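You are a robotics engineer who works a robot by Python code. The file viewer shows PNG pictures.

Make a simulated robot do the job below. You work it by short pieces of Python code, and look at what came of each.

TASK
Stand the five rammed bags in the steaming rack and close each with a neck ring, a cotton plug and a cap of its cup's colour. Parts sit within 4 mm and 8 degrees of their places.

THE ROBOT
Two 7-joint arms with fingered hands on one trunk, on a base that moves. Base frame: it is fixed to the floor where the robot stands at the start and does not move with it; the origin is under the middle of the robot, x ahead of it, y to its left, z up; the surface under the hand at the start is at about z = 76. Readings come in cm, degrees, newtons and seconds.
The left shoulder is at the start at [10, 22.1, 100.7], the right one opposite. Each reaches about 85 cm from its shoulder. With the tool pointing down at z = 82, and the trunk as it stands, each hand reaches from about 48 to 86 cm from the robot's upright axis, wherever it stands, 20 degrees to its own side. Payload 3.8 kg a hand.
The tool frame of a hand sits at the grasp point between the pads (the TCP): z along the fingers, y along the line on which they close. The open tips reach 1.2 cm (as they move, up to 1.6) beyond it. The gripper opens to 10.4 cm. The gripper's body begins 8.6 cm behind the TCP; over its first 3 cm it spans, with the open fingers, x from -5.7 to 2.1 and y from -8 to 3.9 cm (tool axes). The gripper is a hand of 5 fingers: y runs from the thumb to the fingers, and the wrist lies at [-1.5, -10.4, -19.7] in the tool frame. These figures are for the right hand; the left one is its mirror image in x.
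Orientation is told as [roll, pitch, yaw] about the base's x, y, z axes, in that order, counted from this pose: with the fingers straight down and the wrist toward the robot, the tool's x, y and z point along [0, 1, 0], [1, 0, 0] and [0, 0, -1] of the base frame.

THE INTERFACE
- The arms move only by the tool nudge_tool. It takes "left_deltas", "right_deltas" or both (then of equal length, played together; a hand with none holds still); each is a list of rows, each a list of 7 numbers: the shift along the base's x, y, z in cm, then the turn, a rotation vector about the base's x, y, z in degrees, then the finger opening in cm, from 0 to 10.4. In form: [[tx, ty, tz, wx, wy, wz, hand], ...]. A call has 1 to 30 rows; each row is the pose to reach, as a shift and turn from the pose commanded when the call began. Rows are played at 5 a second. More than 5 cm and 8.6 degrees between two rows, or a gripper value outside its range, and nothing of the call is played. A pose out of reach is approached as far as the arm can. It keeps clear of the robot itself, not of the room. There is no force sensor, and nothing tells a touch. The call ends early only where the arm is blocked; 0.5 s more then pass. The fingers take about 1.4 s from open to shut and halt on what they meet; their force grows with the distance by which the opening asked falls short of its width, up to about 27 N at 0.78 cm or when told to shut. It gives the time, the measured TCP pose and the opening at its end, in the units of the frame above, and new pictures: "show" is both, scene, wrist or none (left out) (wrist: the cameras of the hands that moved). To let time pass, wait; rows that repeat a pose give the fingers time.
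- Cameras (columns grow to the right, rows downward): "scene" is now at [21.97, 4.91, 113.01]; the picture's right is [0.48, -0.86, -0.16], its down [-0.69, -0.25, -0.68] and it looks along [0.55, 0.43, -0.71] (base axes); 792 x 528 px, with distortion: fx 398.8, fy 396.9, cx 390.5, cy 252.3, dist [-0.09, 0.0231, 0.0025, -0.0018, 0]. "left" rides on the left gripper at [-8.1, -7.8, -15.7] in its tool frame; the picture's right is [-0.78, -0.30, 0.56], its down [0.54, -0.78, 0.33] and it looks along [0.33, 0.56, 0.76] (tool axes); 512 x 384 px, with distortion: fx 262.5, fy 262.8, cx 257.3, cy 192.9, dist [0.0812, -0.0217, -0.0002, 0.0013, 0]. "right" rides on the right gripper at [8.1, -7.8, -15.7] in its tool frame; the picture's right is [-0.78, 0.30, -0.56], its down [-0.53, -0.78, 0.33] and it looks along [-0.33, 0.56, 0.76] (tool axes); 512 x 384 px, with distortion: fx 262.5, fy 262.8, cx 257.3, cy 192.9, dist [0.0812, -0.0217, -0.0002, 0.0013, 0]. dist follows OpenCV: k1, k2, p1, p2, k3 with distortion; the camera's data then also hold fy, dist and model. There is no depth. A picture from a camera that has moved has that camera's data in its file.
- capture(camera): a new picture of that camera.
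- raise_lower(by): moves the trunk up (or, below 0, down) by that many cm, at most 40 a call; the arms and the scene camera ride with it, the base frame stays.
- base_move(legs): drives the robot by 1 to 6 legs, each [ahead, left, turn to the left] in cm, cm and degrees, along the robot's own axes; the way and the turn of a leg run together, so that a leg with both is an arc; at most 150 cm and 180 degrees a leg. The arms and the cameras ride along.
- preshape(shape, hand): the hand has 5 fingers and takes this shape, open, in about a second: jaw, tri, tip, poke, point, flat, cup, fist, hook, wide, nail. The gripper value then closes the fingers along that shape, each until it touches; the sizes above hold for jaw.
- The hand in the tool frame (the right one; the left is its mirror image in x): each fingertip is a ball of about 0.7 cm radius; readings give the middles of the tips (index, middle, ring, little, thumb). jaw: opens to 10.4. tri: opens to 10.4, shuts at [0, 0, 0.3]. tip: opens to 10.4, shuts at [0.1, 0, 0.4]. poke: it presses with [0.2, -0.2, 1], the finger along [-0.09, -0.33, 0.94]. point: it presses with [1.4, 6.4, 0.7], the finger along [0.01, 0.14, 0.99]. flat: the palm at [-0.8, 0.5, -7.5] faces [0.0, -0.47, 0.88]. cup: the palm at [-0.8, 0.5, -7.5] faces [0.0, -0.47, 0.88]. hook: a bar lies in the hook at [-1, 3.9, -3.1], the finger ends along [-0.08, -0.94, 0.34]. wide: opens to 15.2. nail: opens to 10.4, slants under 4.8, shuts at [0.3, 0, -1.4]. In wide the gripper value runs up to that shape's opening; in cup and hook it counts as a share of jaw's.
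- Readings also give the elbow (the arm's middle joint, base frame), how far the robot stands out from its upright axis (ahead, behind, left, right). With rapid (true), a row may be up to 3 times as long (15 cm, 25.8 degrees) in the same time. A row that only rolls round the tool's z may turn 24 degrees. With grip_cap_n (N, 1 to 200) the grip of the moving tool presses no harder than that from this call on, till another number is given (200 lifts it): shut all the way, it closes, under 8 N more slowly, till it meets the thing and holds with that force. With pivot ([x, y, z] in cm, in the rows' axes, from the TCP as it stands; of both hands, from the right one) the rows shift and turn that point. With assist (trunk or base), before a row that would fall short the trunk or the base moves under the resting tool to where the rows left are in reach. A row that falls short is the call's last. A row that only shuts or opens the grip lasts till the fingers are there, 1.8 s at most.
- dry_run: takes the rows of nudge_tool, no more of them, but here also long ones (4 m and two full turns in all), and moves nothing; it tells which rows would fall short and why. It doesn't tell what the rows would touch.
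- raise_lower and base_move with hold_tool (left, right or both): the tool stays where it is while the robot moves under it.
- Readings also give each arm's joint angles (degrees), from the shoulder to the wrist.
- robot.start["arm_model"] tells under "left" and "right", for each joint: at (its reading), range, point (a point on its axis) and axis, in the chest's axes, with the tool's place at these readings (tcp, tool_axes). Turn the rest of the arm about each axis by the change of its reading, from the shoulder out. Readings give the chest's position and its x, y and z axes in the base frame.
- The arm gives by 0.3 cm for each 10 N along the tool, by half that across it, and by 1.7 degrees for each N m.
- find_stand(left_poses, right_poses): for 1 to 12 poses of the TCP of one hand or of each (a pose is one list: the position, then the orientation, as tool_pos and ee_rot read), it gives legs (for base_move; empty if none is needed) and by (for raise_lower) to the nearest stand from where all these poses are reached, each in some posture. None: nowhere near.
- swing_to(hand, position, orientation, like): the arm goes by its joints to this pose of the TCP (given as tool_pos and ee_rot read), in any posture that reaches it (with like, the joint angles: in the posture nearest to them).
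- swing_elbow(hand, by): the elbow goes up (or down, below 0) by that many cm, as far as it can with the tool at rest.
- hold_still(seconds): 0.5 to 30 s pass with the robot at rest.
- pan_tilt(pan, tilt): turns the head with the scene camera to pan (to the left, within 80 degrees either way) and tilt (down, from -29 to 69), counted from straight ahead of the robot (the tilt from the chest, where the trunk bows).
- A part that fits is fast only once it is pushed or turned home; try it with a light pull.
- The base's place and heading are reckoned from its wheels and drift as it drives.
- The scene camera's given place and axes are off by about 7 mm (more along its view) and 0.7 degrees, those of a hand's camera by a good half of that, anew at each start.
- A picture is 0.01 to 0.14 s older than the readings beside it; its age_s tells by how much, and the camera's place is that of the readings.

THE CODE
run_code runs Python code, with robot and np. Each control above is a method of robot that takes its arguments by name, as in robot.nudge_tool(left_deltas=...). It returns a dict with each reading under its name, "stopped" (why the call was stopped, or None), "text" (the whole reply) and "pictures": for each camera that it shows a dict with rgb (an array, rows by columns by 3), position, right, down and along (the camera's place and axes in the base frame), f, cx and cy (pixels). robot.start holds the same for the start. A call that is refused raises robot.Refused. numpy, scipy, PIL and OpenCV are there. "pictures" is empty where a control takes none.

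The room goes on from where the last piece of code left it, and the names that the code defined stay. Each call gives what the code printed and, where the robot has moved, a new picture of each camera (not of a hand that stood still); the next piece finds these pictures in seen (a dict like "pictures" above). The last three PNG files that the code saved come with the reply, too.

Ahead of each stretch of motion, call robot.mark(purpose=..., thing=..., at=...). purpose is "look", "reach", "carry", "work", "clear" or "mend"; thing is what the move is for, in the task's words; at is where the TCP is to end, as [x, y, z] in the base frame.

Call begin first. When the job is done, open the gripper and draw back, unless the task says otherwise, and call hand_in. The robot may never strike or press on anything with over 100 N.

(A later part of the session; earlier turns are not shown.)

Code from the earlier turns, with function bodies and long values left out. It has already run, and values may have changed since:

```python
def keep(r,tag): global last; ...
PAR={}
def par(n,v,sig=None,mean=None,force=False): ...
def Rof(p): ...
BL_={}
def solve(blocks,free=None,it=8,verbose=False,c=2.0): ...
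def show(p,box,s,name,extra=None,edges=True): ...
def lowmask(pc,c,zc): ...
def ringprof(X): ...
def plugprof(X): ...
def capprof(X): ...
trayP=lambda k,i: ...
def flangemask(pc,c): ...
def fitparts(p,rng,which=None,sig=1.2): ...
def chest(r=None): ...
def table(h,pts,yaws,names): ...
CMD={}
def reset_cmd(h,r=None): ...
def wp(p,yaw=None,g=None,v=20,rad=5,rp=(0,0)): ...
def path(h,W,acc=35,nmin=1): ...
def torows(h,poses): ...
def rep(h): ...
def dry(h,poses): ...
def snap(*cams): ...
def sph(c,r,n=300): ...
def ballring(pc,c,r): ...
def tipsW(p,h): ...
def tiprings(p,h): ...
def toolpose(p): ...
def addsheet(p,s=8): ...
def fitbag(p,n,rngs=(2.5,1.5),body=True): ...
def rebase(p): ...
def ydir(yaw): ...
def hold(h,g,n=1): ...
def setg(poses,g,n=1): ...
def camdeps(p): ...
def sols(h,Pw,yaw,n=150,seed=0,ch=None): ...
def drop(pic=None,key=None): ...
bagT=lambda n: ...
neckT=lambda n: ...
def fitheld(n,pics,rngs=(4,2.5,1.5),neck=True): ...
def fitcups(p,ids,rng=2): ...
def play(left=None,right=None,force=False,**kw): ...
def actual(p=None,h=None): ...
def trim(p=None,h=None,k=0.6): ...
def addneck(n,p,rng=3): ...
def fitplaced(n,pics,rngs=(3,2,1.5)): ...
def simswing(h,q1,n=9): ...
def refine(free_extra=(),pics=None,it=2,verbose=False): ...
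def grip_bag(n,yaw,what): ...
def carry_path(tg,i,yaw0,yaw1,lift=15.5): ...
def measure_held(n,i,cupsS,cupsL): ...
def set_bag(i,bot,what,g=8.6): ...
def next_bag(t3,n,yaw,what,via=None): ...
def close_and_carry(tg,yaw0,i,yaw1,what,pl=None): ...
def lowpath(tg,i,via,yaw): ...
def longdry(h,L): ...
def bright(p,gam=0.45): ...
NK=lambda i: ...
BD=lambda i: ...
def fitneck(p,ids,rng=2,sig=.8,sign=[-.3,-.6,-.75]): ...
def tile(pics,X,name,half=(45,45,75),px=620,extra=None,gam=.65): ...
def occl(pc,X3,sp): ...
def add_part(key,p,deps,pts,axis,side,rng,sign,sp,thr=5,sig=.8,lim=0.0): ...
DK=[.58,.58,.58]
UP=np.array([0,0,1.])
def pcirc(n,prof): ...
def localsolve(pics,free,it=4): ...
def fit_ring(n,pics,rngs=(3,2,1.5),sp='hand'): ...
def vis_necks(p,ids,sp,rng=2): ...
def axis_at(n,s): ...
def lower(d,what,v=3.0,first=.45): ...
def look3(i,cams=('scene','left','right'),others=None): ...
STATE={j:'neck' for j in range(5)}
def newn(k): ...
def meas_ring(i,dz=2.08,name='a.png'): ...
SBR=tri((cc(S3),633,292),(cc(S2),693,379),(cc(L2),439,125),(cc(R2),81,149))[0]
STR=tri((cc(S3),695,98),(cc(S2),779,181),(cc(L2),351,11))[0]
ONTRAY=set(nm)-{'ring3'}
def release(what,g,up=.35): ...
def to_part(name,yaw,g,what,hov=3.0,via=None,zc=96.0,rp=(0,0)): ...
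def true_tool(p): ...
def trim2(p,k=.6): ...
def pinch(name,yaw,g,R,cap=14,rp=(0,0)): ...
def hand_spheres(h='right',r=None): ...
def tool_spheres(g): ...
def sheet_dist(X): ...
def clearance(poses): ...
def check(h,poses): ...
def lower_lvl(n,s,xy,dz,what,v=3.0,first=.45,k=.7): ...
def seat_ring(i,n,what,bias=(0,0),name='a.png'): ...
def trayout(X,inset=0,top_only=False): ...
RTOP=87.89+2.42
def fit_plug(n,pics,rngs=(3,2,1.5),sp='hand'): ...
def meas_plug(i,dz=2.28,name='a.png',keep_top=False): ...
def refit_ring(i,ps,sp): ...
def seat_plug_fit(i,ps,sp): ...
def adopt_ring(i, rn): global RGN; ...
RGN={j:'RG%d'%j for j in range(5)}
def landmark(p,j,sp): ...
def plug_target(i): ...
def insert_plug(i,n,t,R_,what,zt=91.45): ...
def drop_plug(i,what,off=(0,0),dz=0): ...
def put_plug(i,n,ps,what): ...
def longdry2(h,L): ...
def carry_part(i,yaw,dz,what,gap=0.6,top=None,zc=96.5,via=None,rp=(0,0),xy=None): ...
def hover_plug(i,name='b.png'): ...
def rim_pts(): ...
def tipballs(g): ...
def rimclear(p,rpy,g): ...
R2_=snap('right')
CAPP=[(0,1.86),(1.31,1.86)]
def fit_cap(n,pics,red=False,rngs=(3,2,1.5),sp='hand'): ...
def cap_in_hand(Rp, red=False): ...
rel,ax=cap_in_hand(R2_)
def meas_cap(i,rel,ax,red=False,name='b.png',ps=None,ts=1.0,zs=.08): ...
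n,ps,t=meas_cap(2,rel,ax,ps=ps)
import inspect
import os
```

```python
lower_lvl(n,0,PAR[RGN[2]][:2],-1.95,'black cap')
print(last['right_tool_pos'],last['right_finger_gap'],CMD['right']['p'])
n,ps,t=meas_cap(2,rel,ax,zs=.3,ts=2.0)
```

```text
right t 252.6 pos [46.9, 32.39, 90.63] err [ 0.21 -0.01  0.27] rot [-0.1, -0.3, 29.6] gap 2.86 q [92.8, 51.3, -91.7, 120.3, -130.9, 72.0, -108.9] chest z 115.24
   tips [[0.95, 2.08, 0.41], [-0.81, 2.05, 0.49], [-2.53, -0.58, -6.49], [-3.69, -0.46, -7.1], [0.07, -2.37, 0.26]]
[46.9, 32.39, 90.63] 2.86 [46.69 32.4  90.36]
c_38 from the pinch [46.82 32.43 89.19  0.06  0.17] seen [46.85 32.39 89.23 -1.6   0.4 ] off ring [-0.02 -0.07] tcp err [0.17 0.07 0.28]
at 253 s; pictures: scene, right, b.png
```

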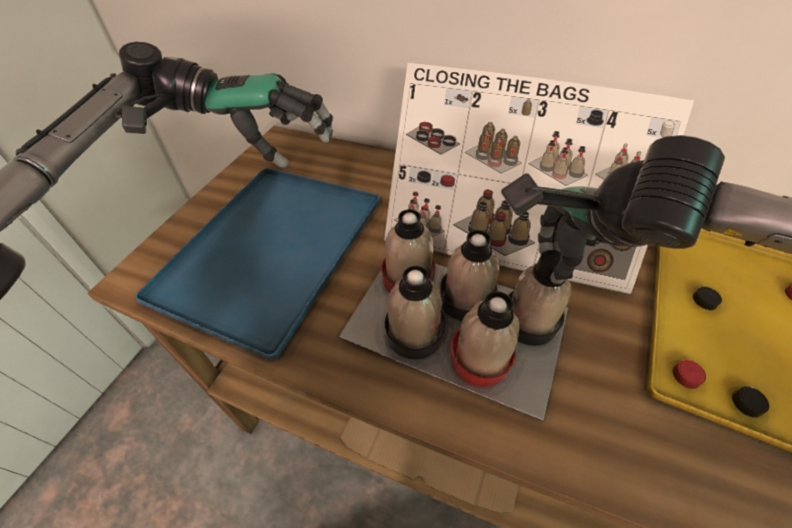

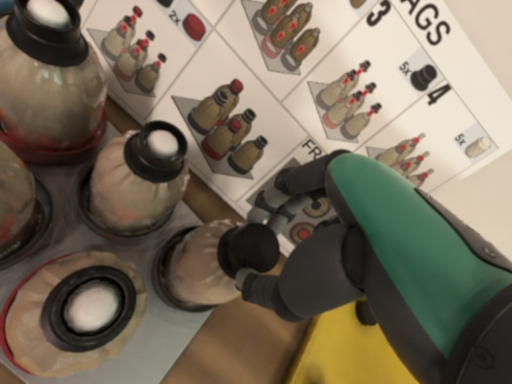

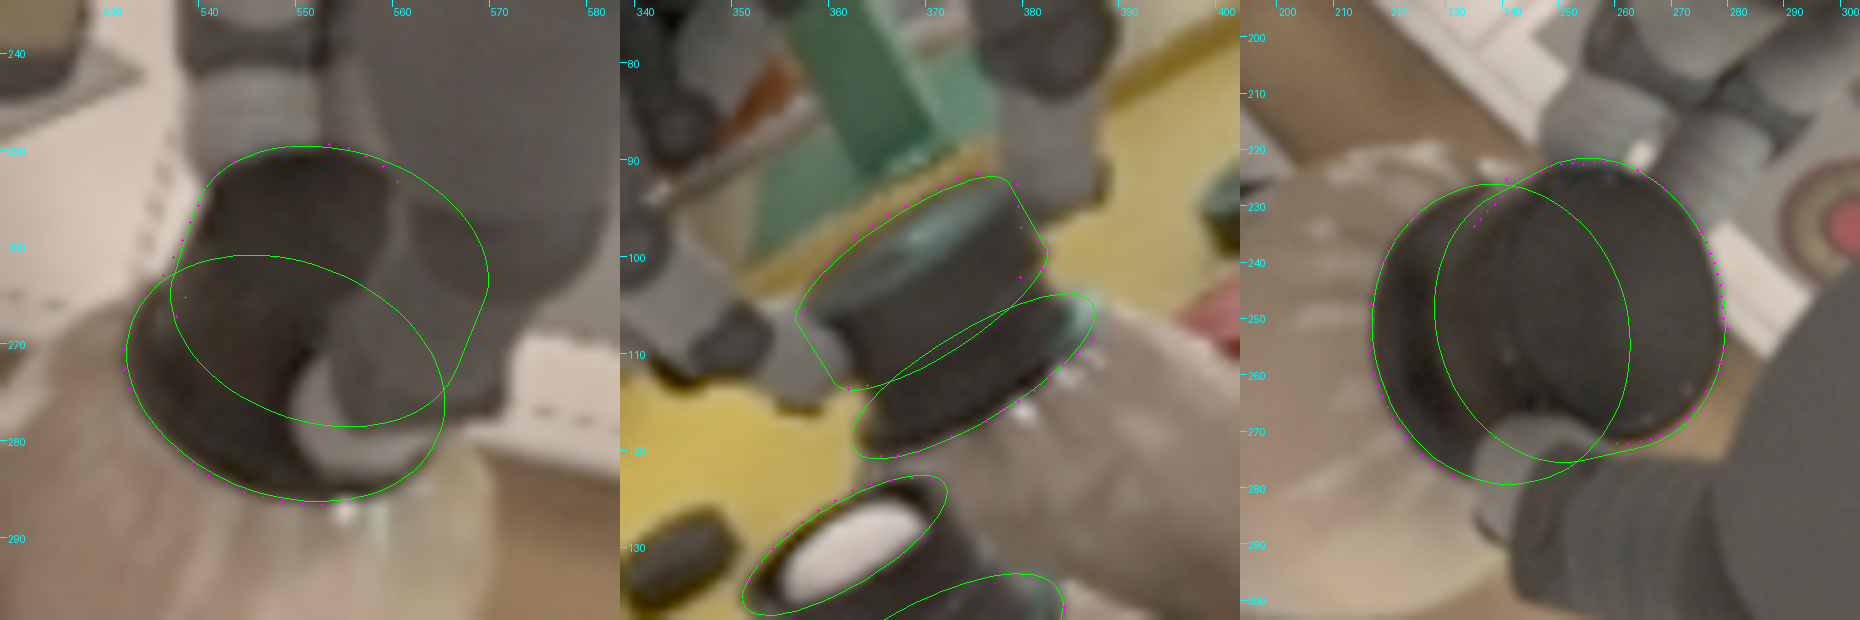

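```python
c=CMD['right'];t3=c['p']+[0,0,-.35]
robot.mark(purpose="work",thing="black cap",at=t3.tolist())
play(right=[(c['p']+[0,0,-.2],c['R'],0),(t3,c['R'],0)])
n,ps,t=meas_cap(2,rel,ax,zs=.3,ts=2.0)
```

```text
right t 253.3 pos [46.92, 32.38, 90.58] err [ 0.23 -0.02  0.57] rot [-0.1, -0.5, 29.6] gap 2.87 q [92.6, 51.4, -91.8, 120.4, -131.3, 71.9, -108.7] chest z 115.23
   tips [[0.95, 2.08, 0.41], [-0.81, 2.05, 0.49], [-2.53, -0.58, -6.49], [-3.69, -0.46, -7.1], [-0.21, -2.43, 0.29]]
c_39 from the pinch [46.79 32.41 89.18  0.19  0.  ] seen [46.86 32.35 89.24 -1.63 -0.7 ] off ring [-0.01 -0.11] tcp err [0.14 0.05 0.62]
at 253 s; pictures: scene, b.png
```

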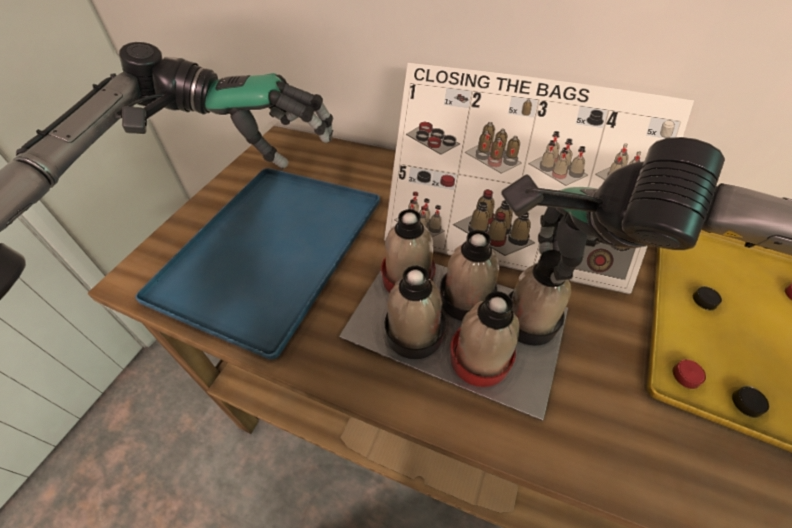

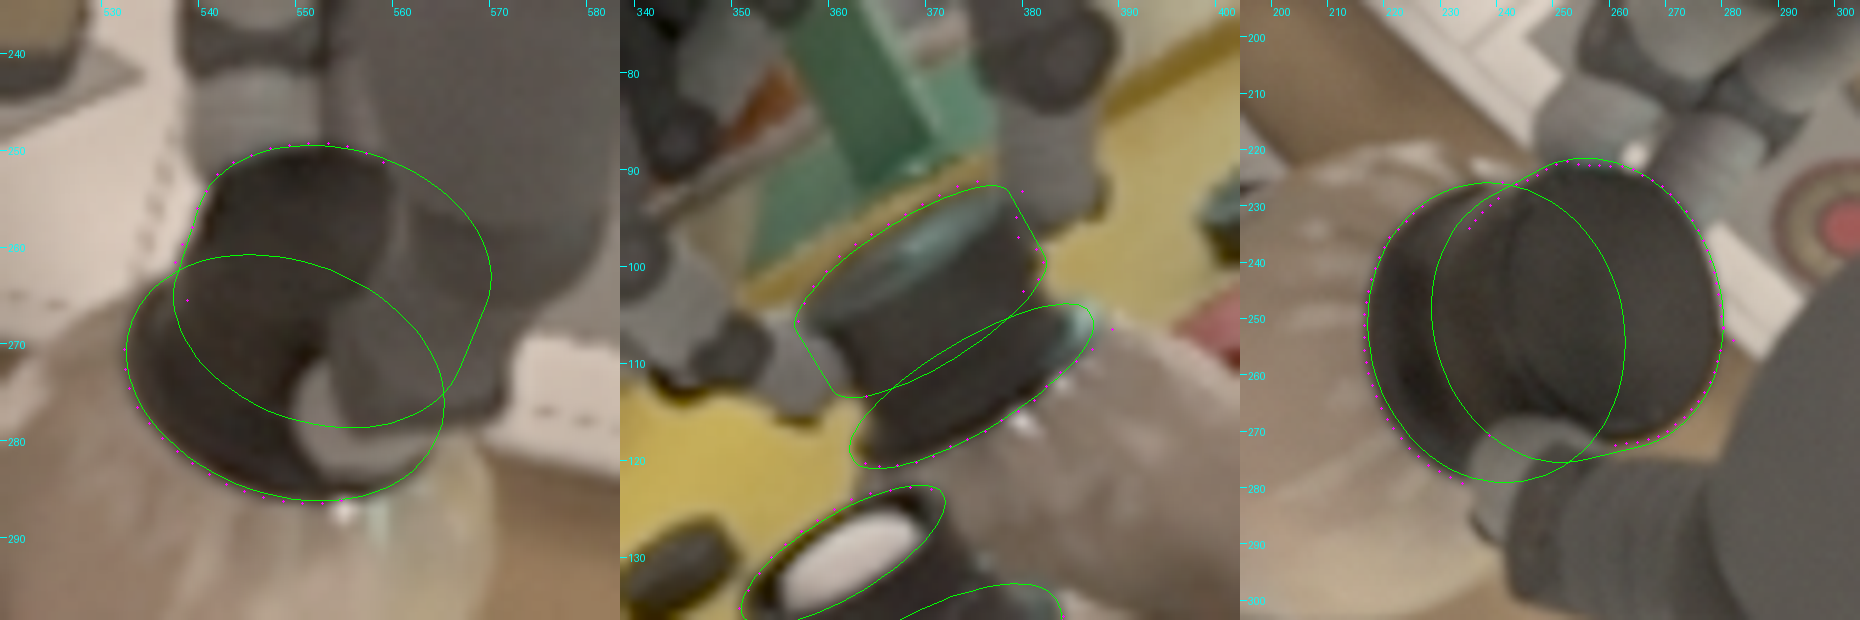

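```python
STATE[2]='cap';CAPN={2:n}
print(PAR['cap3'],PAR['cap4'],PAR['cap1'],PAR['cap0'],ONTRAY)
release('black cap',5.0,up=.9)
R,tc,Rt=to_part('cap3',15,5.2,'red cap',via=[wp([52,24,96.3],22,5.2,v=22,rad=8)],zc=96.3)
```

```text
[51.36 10.36] [51.86  2.59] [67.1  10.25] [77.42 -2.89] {'cap3', 'cap4', 'cap0', 'cap1'}
right t 257.7 pos [51.33, 10.34, 80.57] err [ 0.07  0.01 -0.12] rot [0.2, 0.1, 15.1] gap 5.06 q [78.1, 85.2, -96.5, 123.7, -144.0, 50.5, -109.1] chest z 115.52
   tips [[0.89, 3.2, 0.42], [-0.83, 3.21, 0.37], [-2.49, -0.7, -5.48], [-3.63, -0.87, -6.17], [0.01, -3.47, 0.33]]
cap3 [51.36 10.36] -> [51.36 10.36] vis 1 cam tcp err [ 0.09 -0.01 -0.06] [ 0.13  0.08 15.07]
at 258 s; pictures: scene, right, a.png
```

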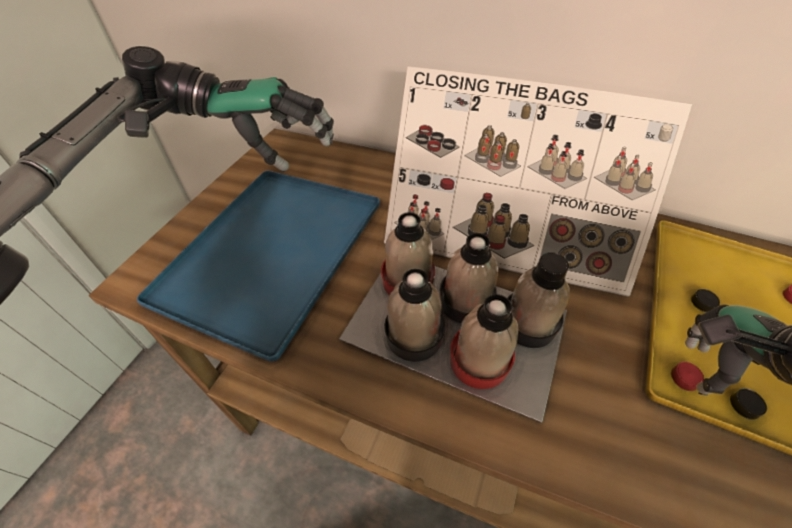

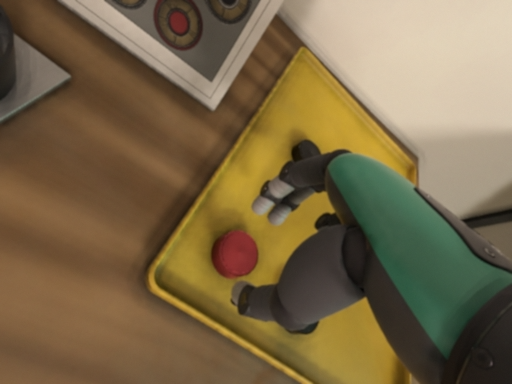

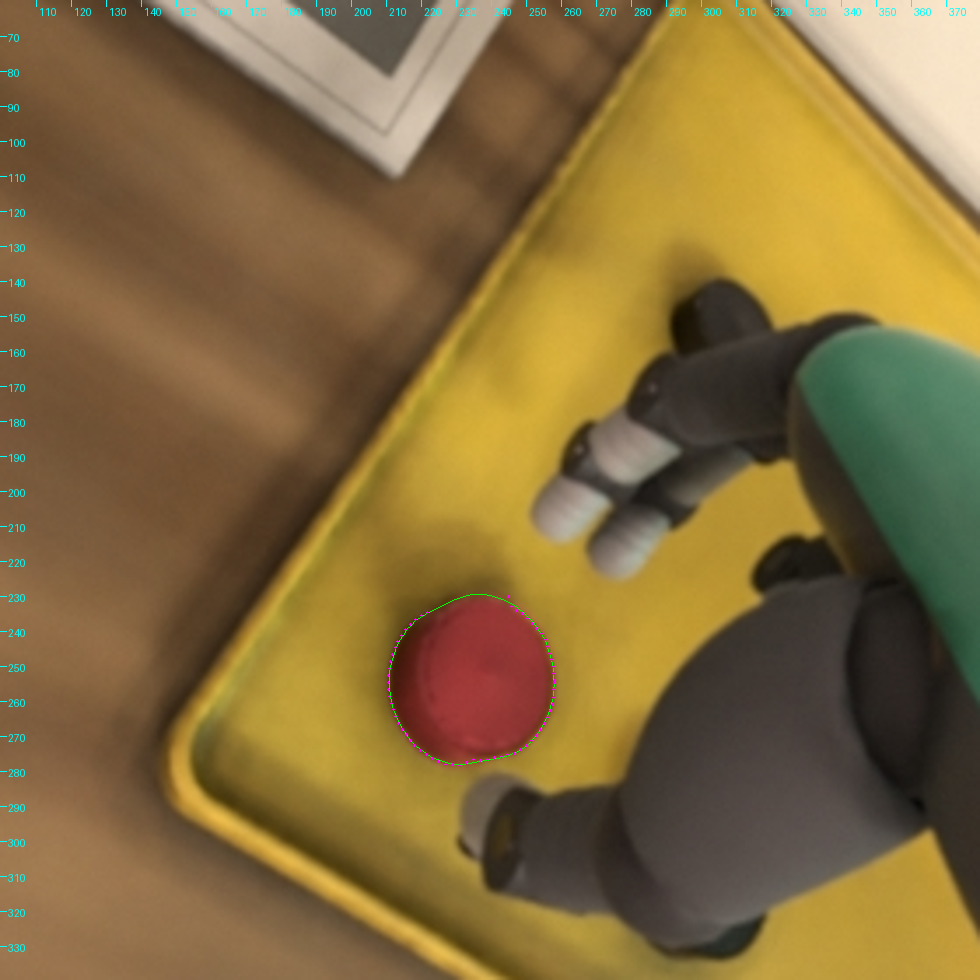

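```python
pinch('cap3',15,4.9,R,cap=12)
R2_=snap('right')
for rng in(4,2.5,1.5):
    fitparts(R2_,rng,which=['cap1'],sig=1.5);localsolve([R2_],[])
rel,ax=cap_in_hand(R2_,True);print(rel,ax)
show(R2_,(100,60,380,340),3.2,'a.png')
pp=look3(-1,cams=('scene','left'));localsolve(pp,[])
n2=newn('c');par(n2,[*PAR[RGN[2]][:2],89.2,0,0],[.15,.15,.3,3,3],force=True);sd=fit_cap(n2,pp);print(PAR[n2],sd);CAPN[2]=n2
tile(pp,PAR[n2][:3],'b.png',half=(32,32),gam=.55)
```

```text
right t 260.3 pos [51.39, 10.47, 77.84] err [0.13 0.14 0.15] rot [0.2, 0.0, 15.1] gap 3.1 q [74.9, 82.7, -97.9, 120.8, -149.1, 48.2, -105.1] chest z 115.52
   tips [[0.94, 2.13, 0.37], [-0.92, 2.25, 0.42], [-2.5, -0.78, -5.98], [-3.53, -0.81, -6.61], [-0.02, -2.38, 0.31]]
[0.   0.   1.49] [ 0.01 -0.   -1.  ]
[46.89 32.43 89.31 -1.85  1.45] [0.04 0.03 0.04 1.37 1.5 ]
at 260 s; pictures: scene, right, a.png, b.png
```

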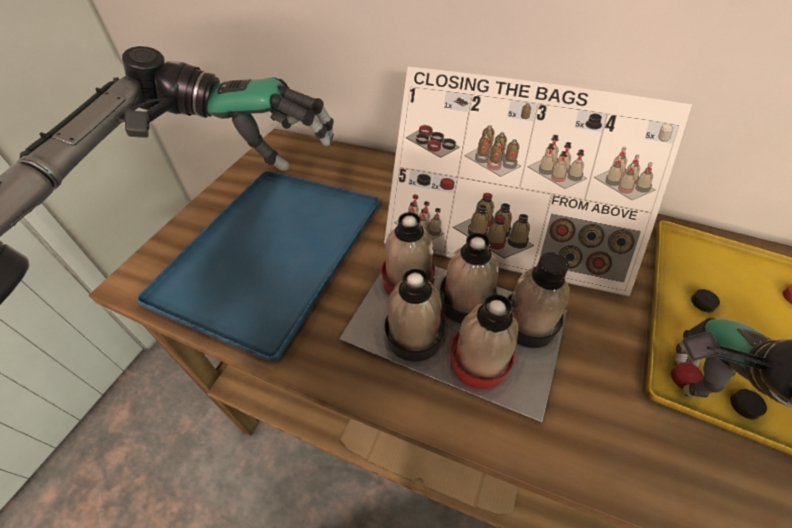

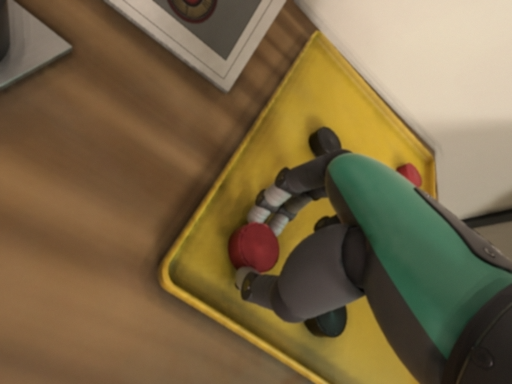

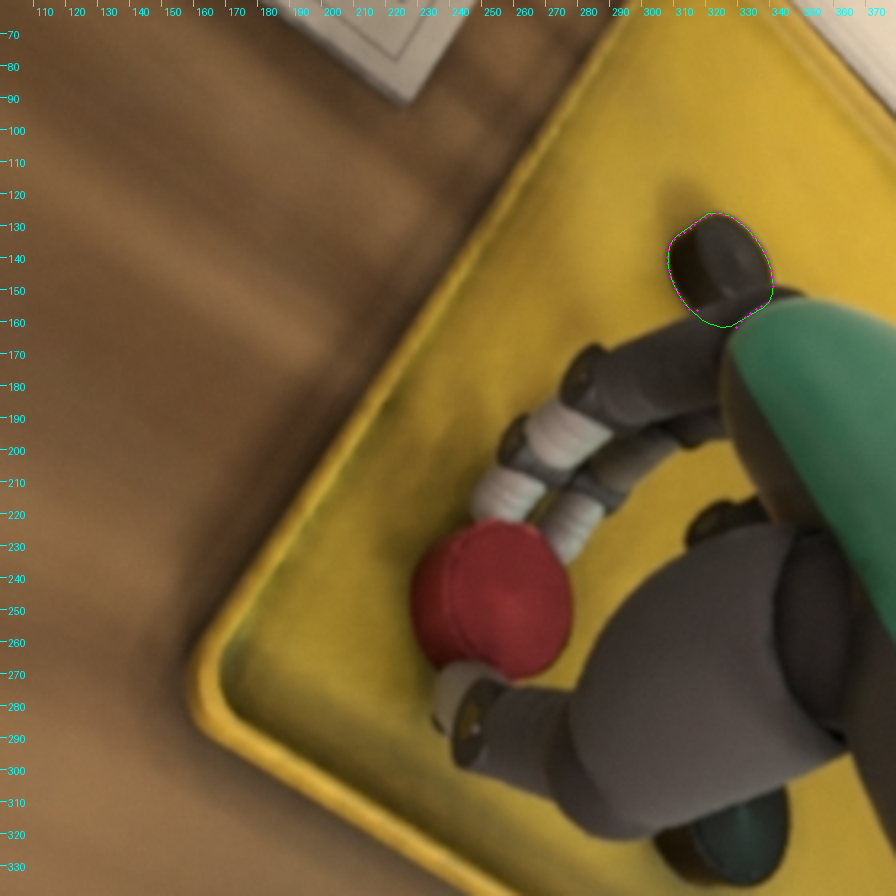

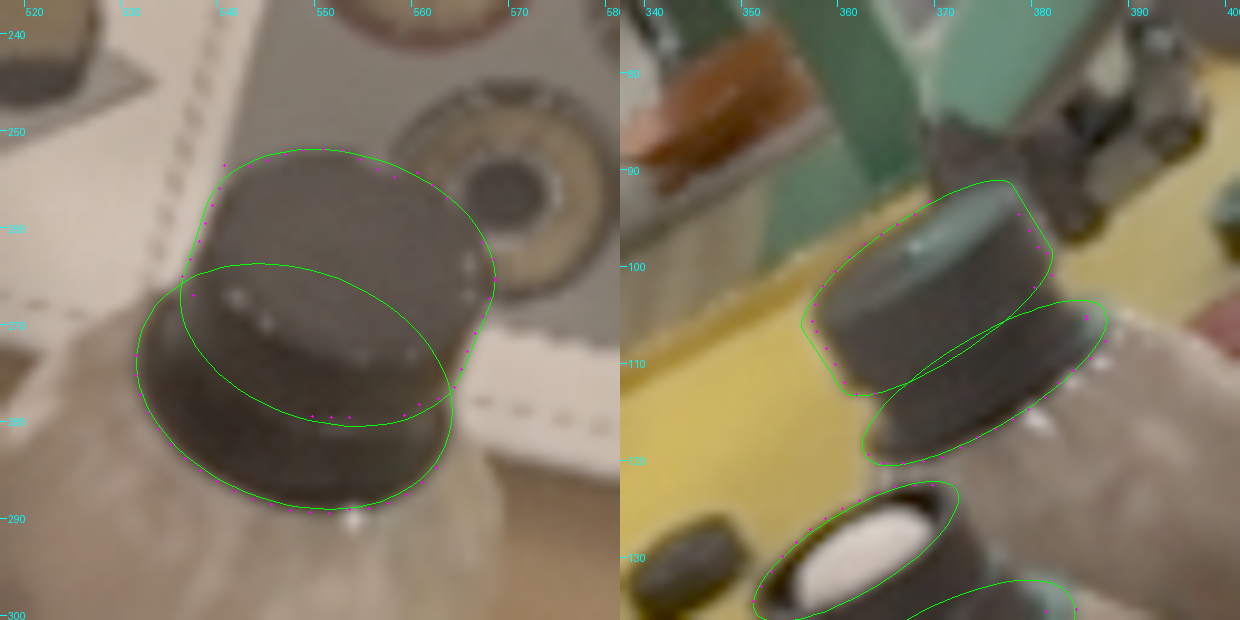

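```python
e=carry_part(4,8,1.45,'red cap',gap=.6,top=RTOP,zc=96.0,via=[wp([46.5,23,95.5],12,v=22,rad=9)],xy=PAR[RGN[4]][:2]+[-.15,0])
n,ps,t=meas_cap(4,rel,ax,red=True)
print(PAR[RGN[4]],PAR['cup4'])
```

```text
right t 264.1 pos [37.1, 35.49, 92.51] err [0.07 0.04 0.15] rot [0.3, -0.1, 7.9] gap 3.09 q [94.7, 33.2, -91.8, 126.4, -129.7, 100.7, -72.8] chest z 115.37
   tips [[0.82, 2.09, 0.38], [-0.92, 2.25, 0.42], [-2.56, -0.34, -6.59], [-3.77, -0.6, -7.09], [-0.15, -2.46, 0.32]]
c_42 from the pinch [37.1  35.59 91.04 -0.1  -0.12] seen [37.09 35.52 91.11 -0.16 -0.47] off ring [-0.21  0.06] tcp err [0.07 0.13 0.17]
[37.29 35.47 87.9   0.15 -1.54] [37.19 35.68]
at 264 s; pictures: scene, right, b.png
```

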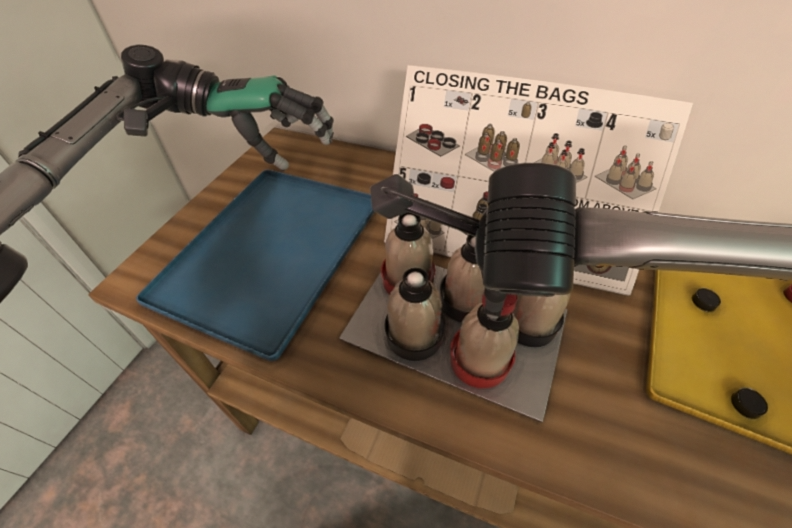

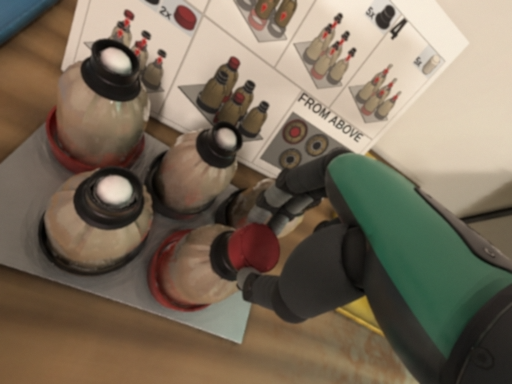

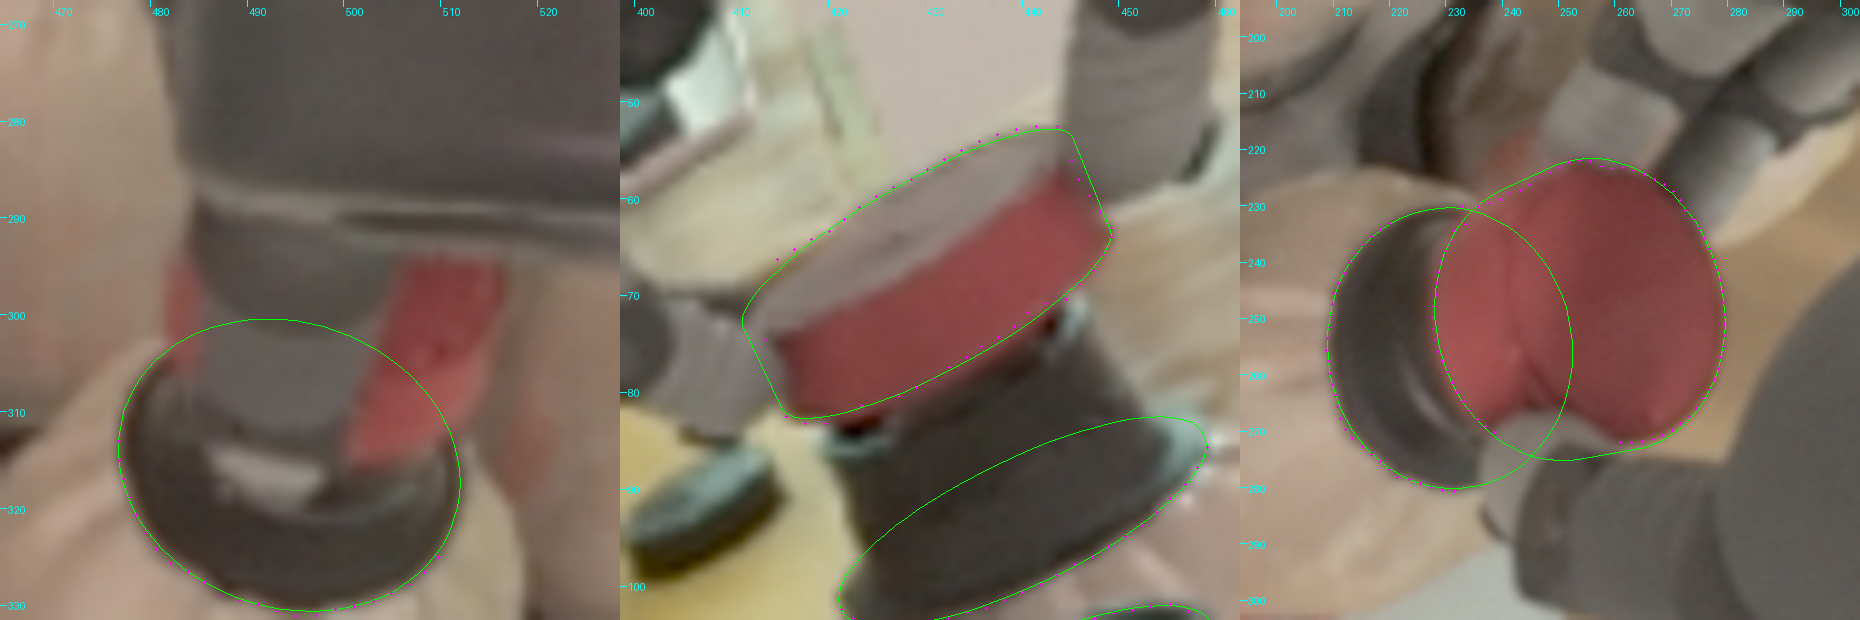

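```python
lower_lvl(n,0,np.array([37.23,35.53]),-2.27,'red cap',first=.5)
n,ps,t=meas_cap(4,rel,ax,red=True,zs=.3,ts=2.0)
```

```text
right t 265.4 pos [37.19, 35.43, 90.61] err [ 0.02 -0.03  0.52] rot [0.5, -0.4, 7.8] gap 3.08 q [93.0, 33.4, -94.0, 125.8, -132.8, 98.9, -72.0] chest z 115.44
   tips [[0.82, 2.09, 0.38], [-0.92, 2.25, 0.42], [-2.56, -0.34, -6.59], [-3.77, -0.6, -7.09], [-0.15, -2.46, 0.32]]
c_43 from the pinch [37.26 35.57 89.15  0.16 -0.35] seen [37.2  35.5  89.3  -4.48 -4.45] off ring [-0.09  0.03] tcp err [0.08 0.1  0.55]
at 266 s; pictures: scene, right, b.png
```

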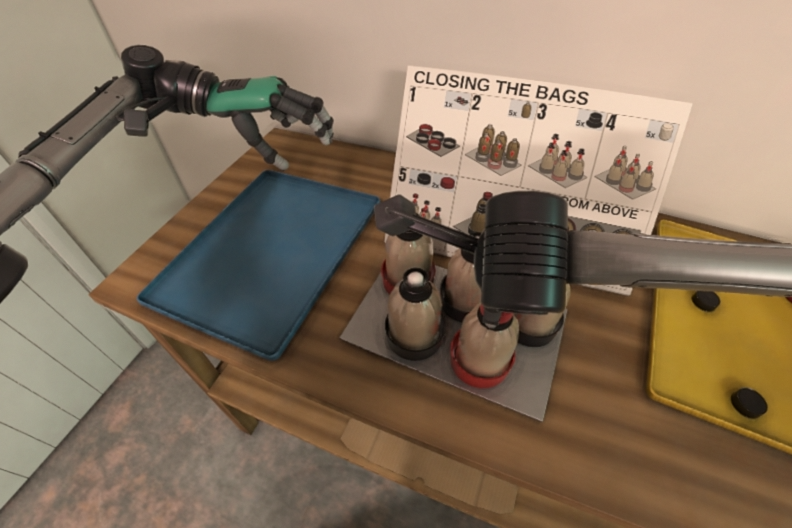

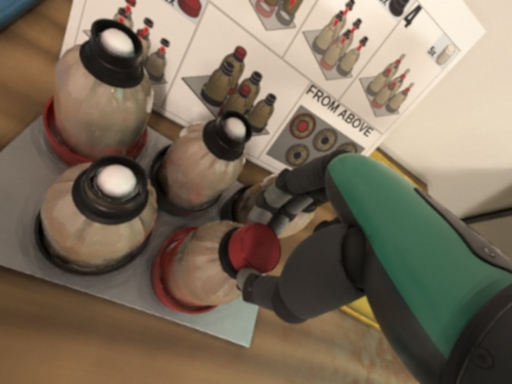

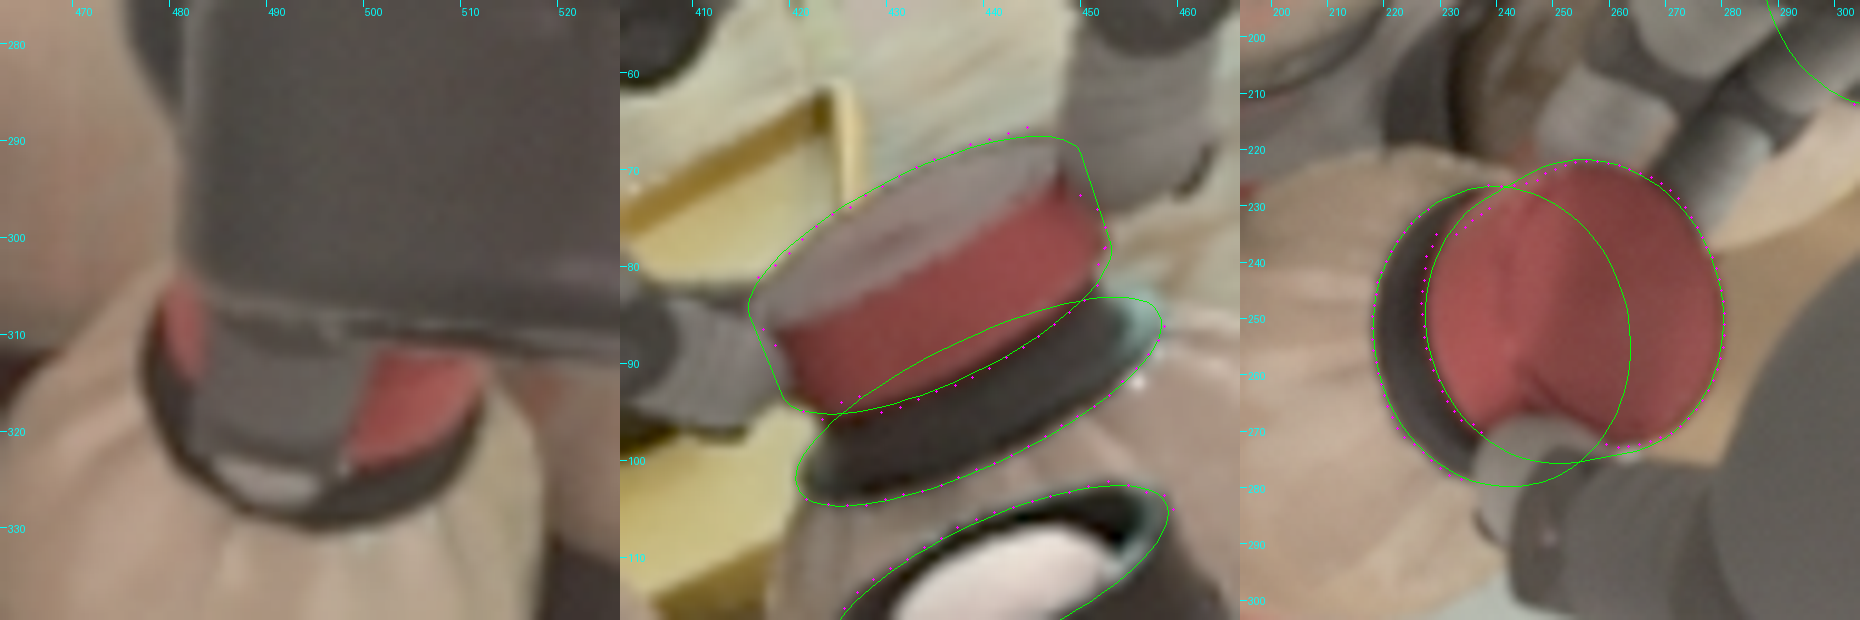

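```python
STATE[4]='cap';CAPN[4]=n
print(STR,SBR)
release('red cap',5.0,up=.85)
R,tc,Rt=to_part('cap1',17,5.2,'black cap',via=[wp([50,21,96.3],13,5.2,v=22,rad=9)],zc=96.3)
```

```text
[ 75.31  25.76 102.44] [61.28 20.84 76.54]
right t 270.7 pos [67.16, 10.01, 80.79] err [ 0.15 -0.21  0.1 ] rot [-0.2, -0.1, 17.0] gap 5.2 q [83.3, 67.4, -94.2, 86.8, -120.9, 41.3, -136.7] chest z 115.3
   tips [[0.87, 3.18, 0.38], [-0.92, 3.38, 0.31], [-2.52, -0.71, -5.54], [-3.61, -0.81, -6.19], [0.01, -3.43, 0.26]]
cap1 [67.1  10.25] -> [67.1  10.25] vis 2 cam tcp err [ 0.02 -0.03  0.11] [-0.23 -0.03 16.93]
at 271 s; pictures: scene, right, a.png
```

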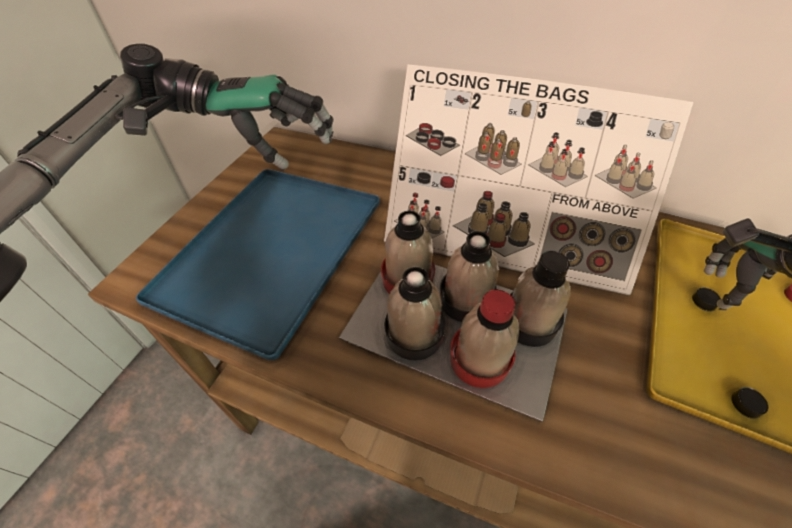

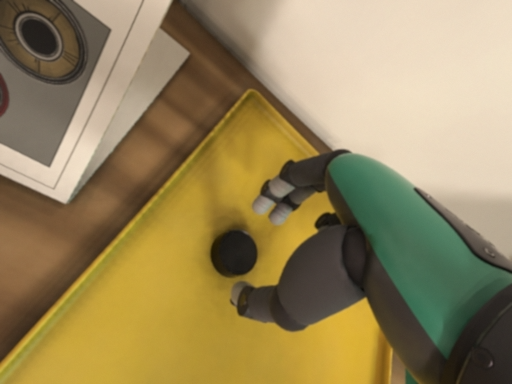

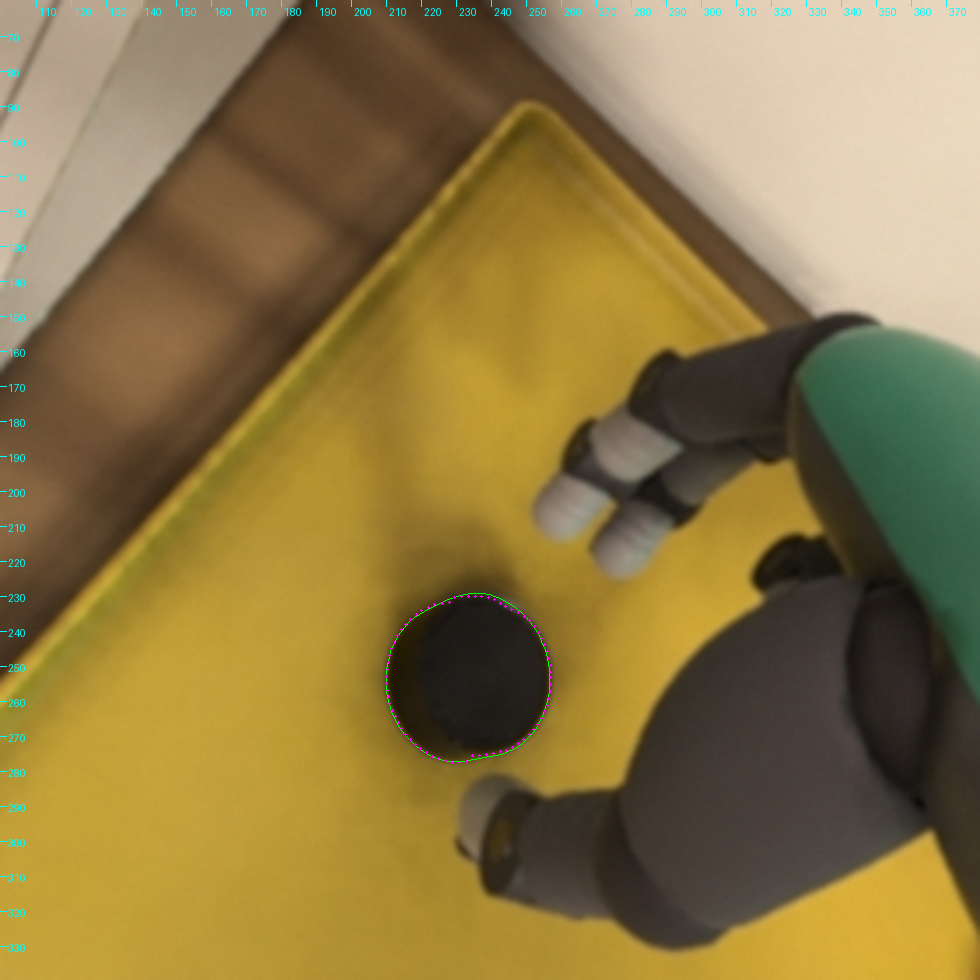

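```python
pinch('cap1',17,4.9,R,cap=12)
R2_=snap('right');addsheet(R2_);localsolve([R2_],[])
rel,ax=cap_in_hand(R2_,False);print(rel,ax)
show(R2_,(100,60,380,340),3.2,'a.png')
def chk_cap(i,red,pp=None,name='b.png'):
    if pp is None: pp=look3(-1,cams=('scene','left'));localsolve(pp,[])
    n2=newn('c');par(n2,[*PAR[RGN[i]][:2],89.25,0,0],[.15,.15,.3,3,3],force=True);sd=fit_cap(n2,pp,red,rngs=(2,1.5,1.2));print(i,PAR[n2],sd,'off cup',PAR[n2][:2]-PAR['cup%d'%i]);CAPN[i]=n2
    tile(pp,PAR[n2][:3],name,half=(32,32),gam=.6);return pp
pp=chk_cap(4,True)
```

```text
right t 273.1 pos [67.11, 10.16, 77.7] err [ 0.1  -0.06  0.01] rot [-0.3, -0.1, 17.0] gap 3.32 q [80.2, 65.2, -95.0, 83.9, -123.2, 37.8, -134.7] chest z 115.3
   tips [[0.95, 2.32, 0.43], [-0.87, 2.37, 0.33], [-2.51, -0.69, -5.71], [-3.58, -0.78, -6.37], [-0.03, -2.38, 0.27]]
Traceback (most recent call last):
  File "code90", line 2, in <module>
    R2_=snap('right');addsheet(R2_);localsolve([R2_],[])
                                    ~~~~~~~~~~^^^^^^^^^^
  File "code47", line 24, in localsolve
    return solve([b for k,b in BL_.items() if k[1] in names],free=list(free)+['e_'+a for a in names],it=it)
  File "code13", line 48, in solve
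    if np.abs(d).max()<2e-3: break
       ~~~~~~~~~~~~~^^
ValueError: zero-size array to reduction operation maximum which has no identity
at 273 s; pictures: scene, right
```

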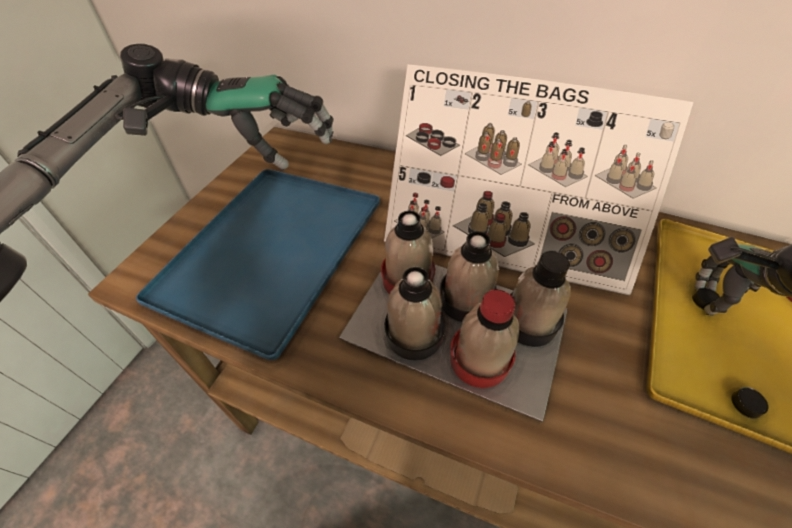

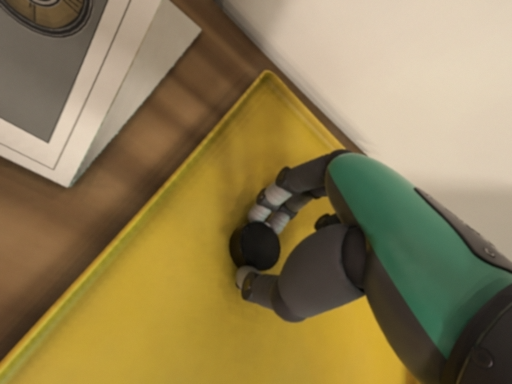

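```python
rel,ax=cap_in_hand(R2_,False);print(rel,ax)
def chk_cap(i,red,pp=None,name='b.png'):
    if pp is None: pp=look3(-1,cams=('scene','left'));localsolve(pp,[])
    n2=newn('c');par(n2,[*PAR[RGN[i]][:2],89.25,0,0],[.15,.15,.3,3,3],force=True);sd=fit_cap(n2,pp,red,rngs=(2,1.5,1.2));print(i,PAR[n2],sd,'off cup',PAR[n2][:2]-PAR['cup%d'%i]);CAPN[i]=n2
    tile(pp,PAR[n2][:3],name,half=(32,32),gam=.6);return pp
pp=chk_cap(4,True)
```

```text
[0.02 0.08 1.36] [-0. -0. -1.]
4 [37.25 35.4  89.28 -5.35 -1.36] [0.02 0.02 0.02 0.85 1.11] off cup [ 0.06 -0.28]
at 273 s; pictures: b.png
```

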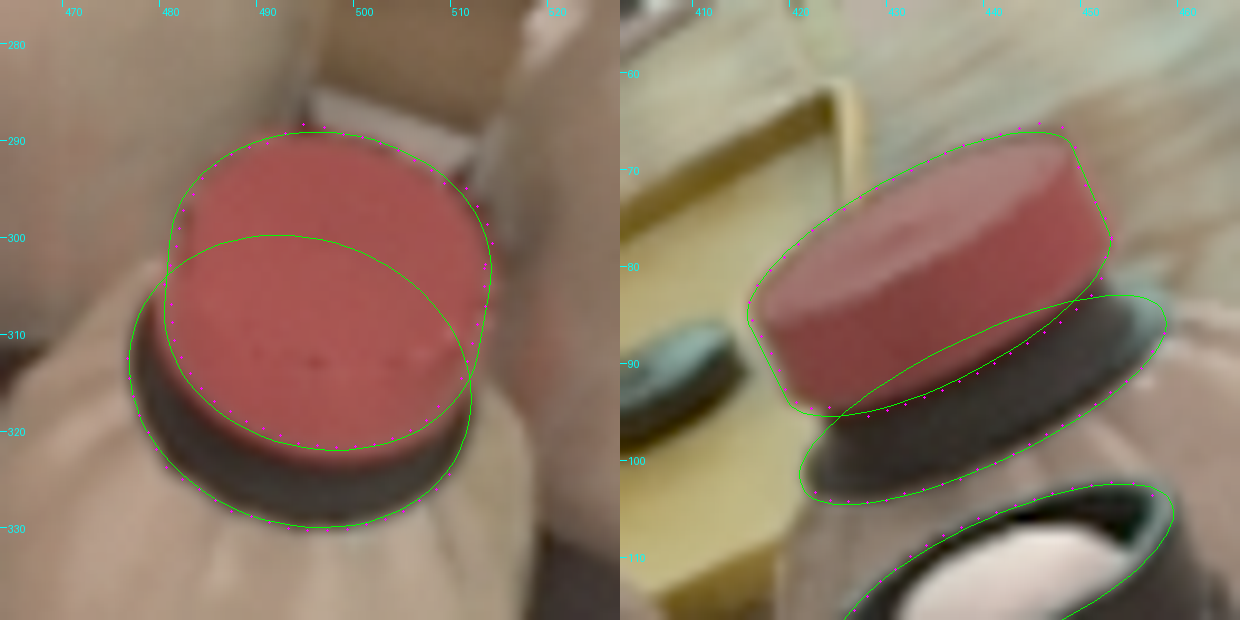

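```python
def fit_cap(n,pics,red=False,rngs=(3,2,1.5),sp='hand'):
    sp=hand_spheres() if isinstance(sp,str) else sp
    for rng in rngs:
        for p in pics:
            r=rng*(1.4 if p['cam']=='right' else .9)
            if not red: add_part(n+'c',p,[n],pcirc(n,CAPP),UP,0,r,DK,sp,thr=4)
            else:
                add_part(n+'c',p,[n],pcirc(n,CAPP),UP,1,r,[-.7,.6,.4],sp,thr=3,lim=-.35)
                add_part(n+'d',p,[n],pcirc(n,CAPP),UP,-1,r,[-1,.2,.2],sp,thr=3,lim=.45)
        sd=localsolve(pics,[n])
    return sd[n]
for p in pp: drop(p,CAPN[4]+'c')
pp=chk_cap(4,True,pp)
```

```text
4 [37.19 35.4  89.31 -2.35 -0.71] [0.02 0.02 0.02 0.8  1.01] off cup [-0.   -0.28]
at 273 s; pictures: b.png
```

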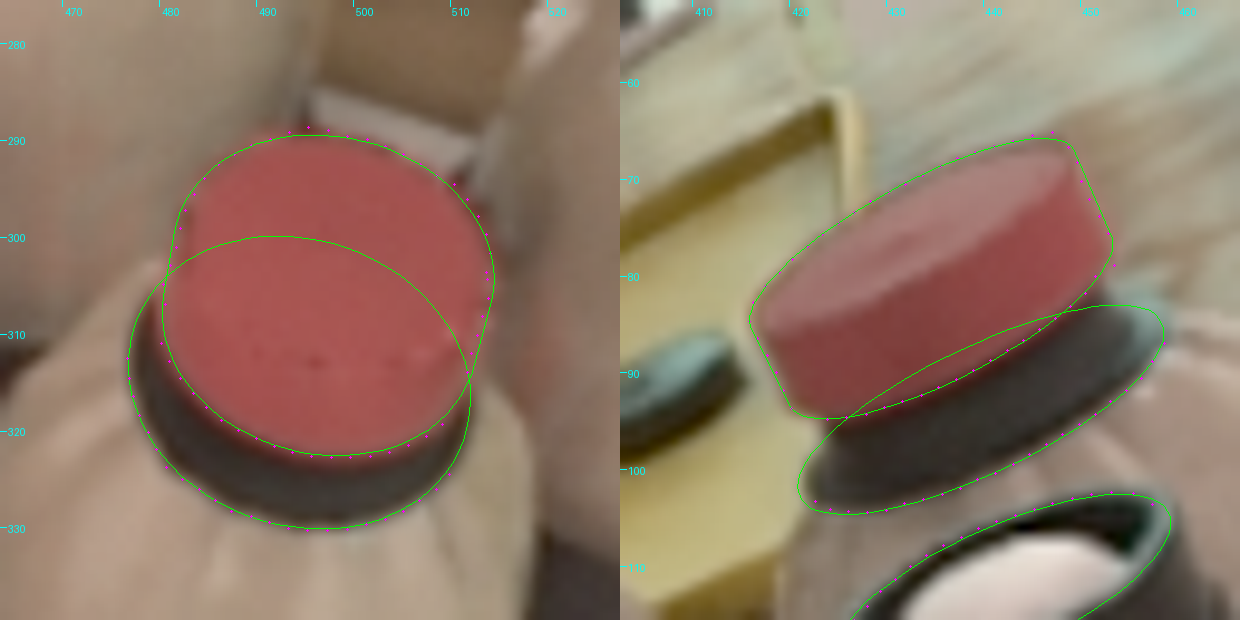

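```python
e=carry_part(1,30,1.38,'black cap',gap=.6,top=RTOP,zc=96.0,via=[wp([51,21,95.5],23,v=22,rad=9)],xy=PAR[RGN[1]][:2]+[-.05,0])
n,ps,t=meas_cap(1,rel,ax,red=False)
print(PAR[RGN[1]],PAR['cup1'])
```

```text
right t 277.6 pos [45.08, 42.09, 92.26] err [ 0.21 -0.02 -0.03] rot [0.1, -0.1, 29.8] gap 3.16 q [94.9, 31.9, -91.4, 107.5, -129.2, 76.7, -104.3] chest z 115.42
   tips [[0.96, 2.15, 0.42], [-0.9, 2.29, 0.25], [-2.44, -0.56, -6.48], [-3.75, -0.57, -6.99], [-0.03, -2.38, 0.27]]
c_47 from the pinch [45.09 42.22 90.83  0.32 -0.1 ] seen [45.15 42.15 90.72 -1.32 -2.05] off ring [ 0.12 -0.02] tcp err [ 0.15  0.05 -0.1 ]
[45.03 42.17 87.91 -0.38 -0.59] [44.98 42.25]
at 278 s; pictures: scene, right, b.png
```

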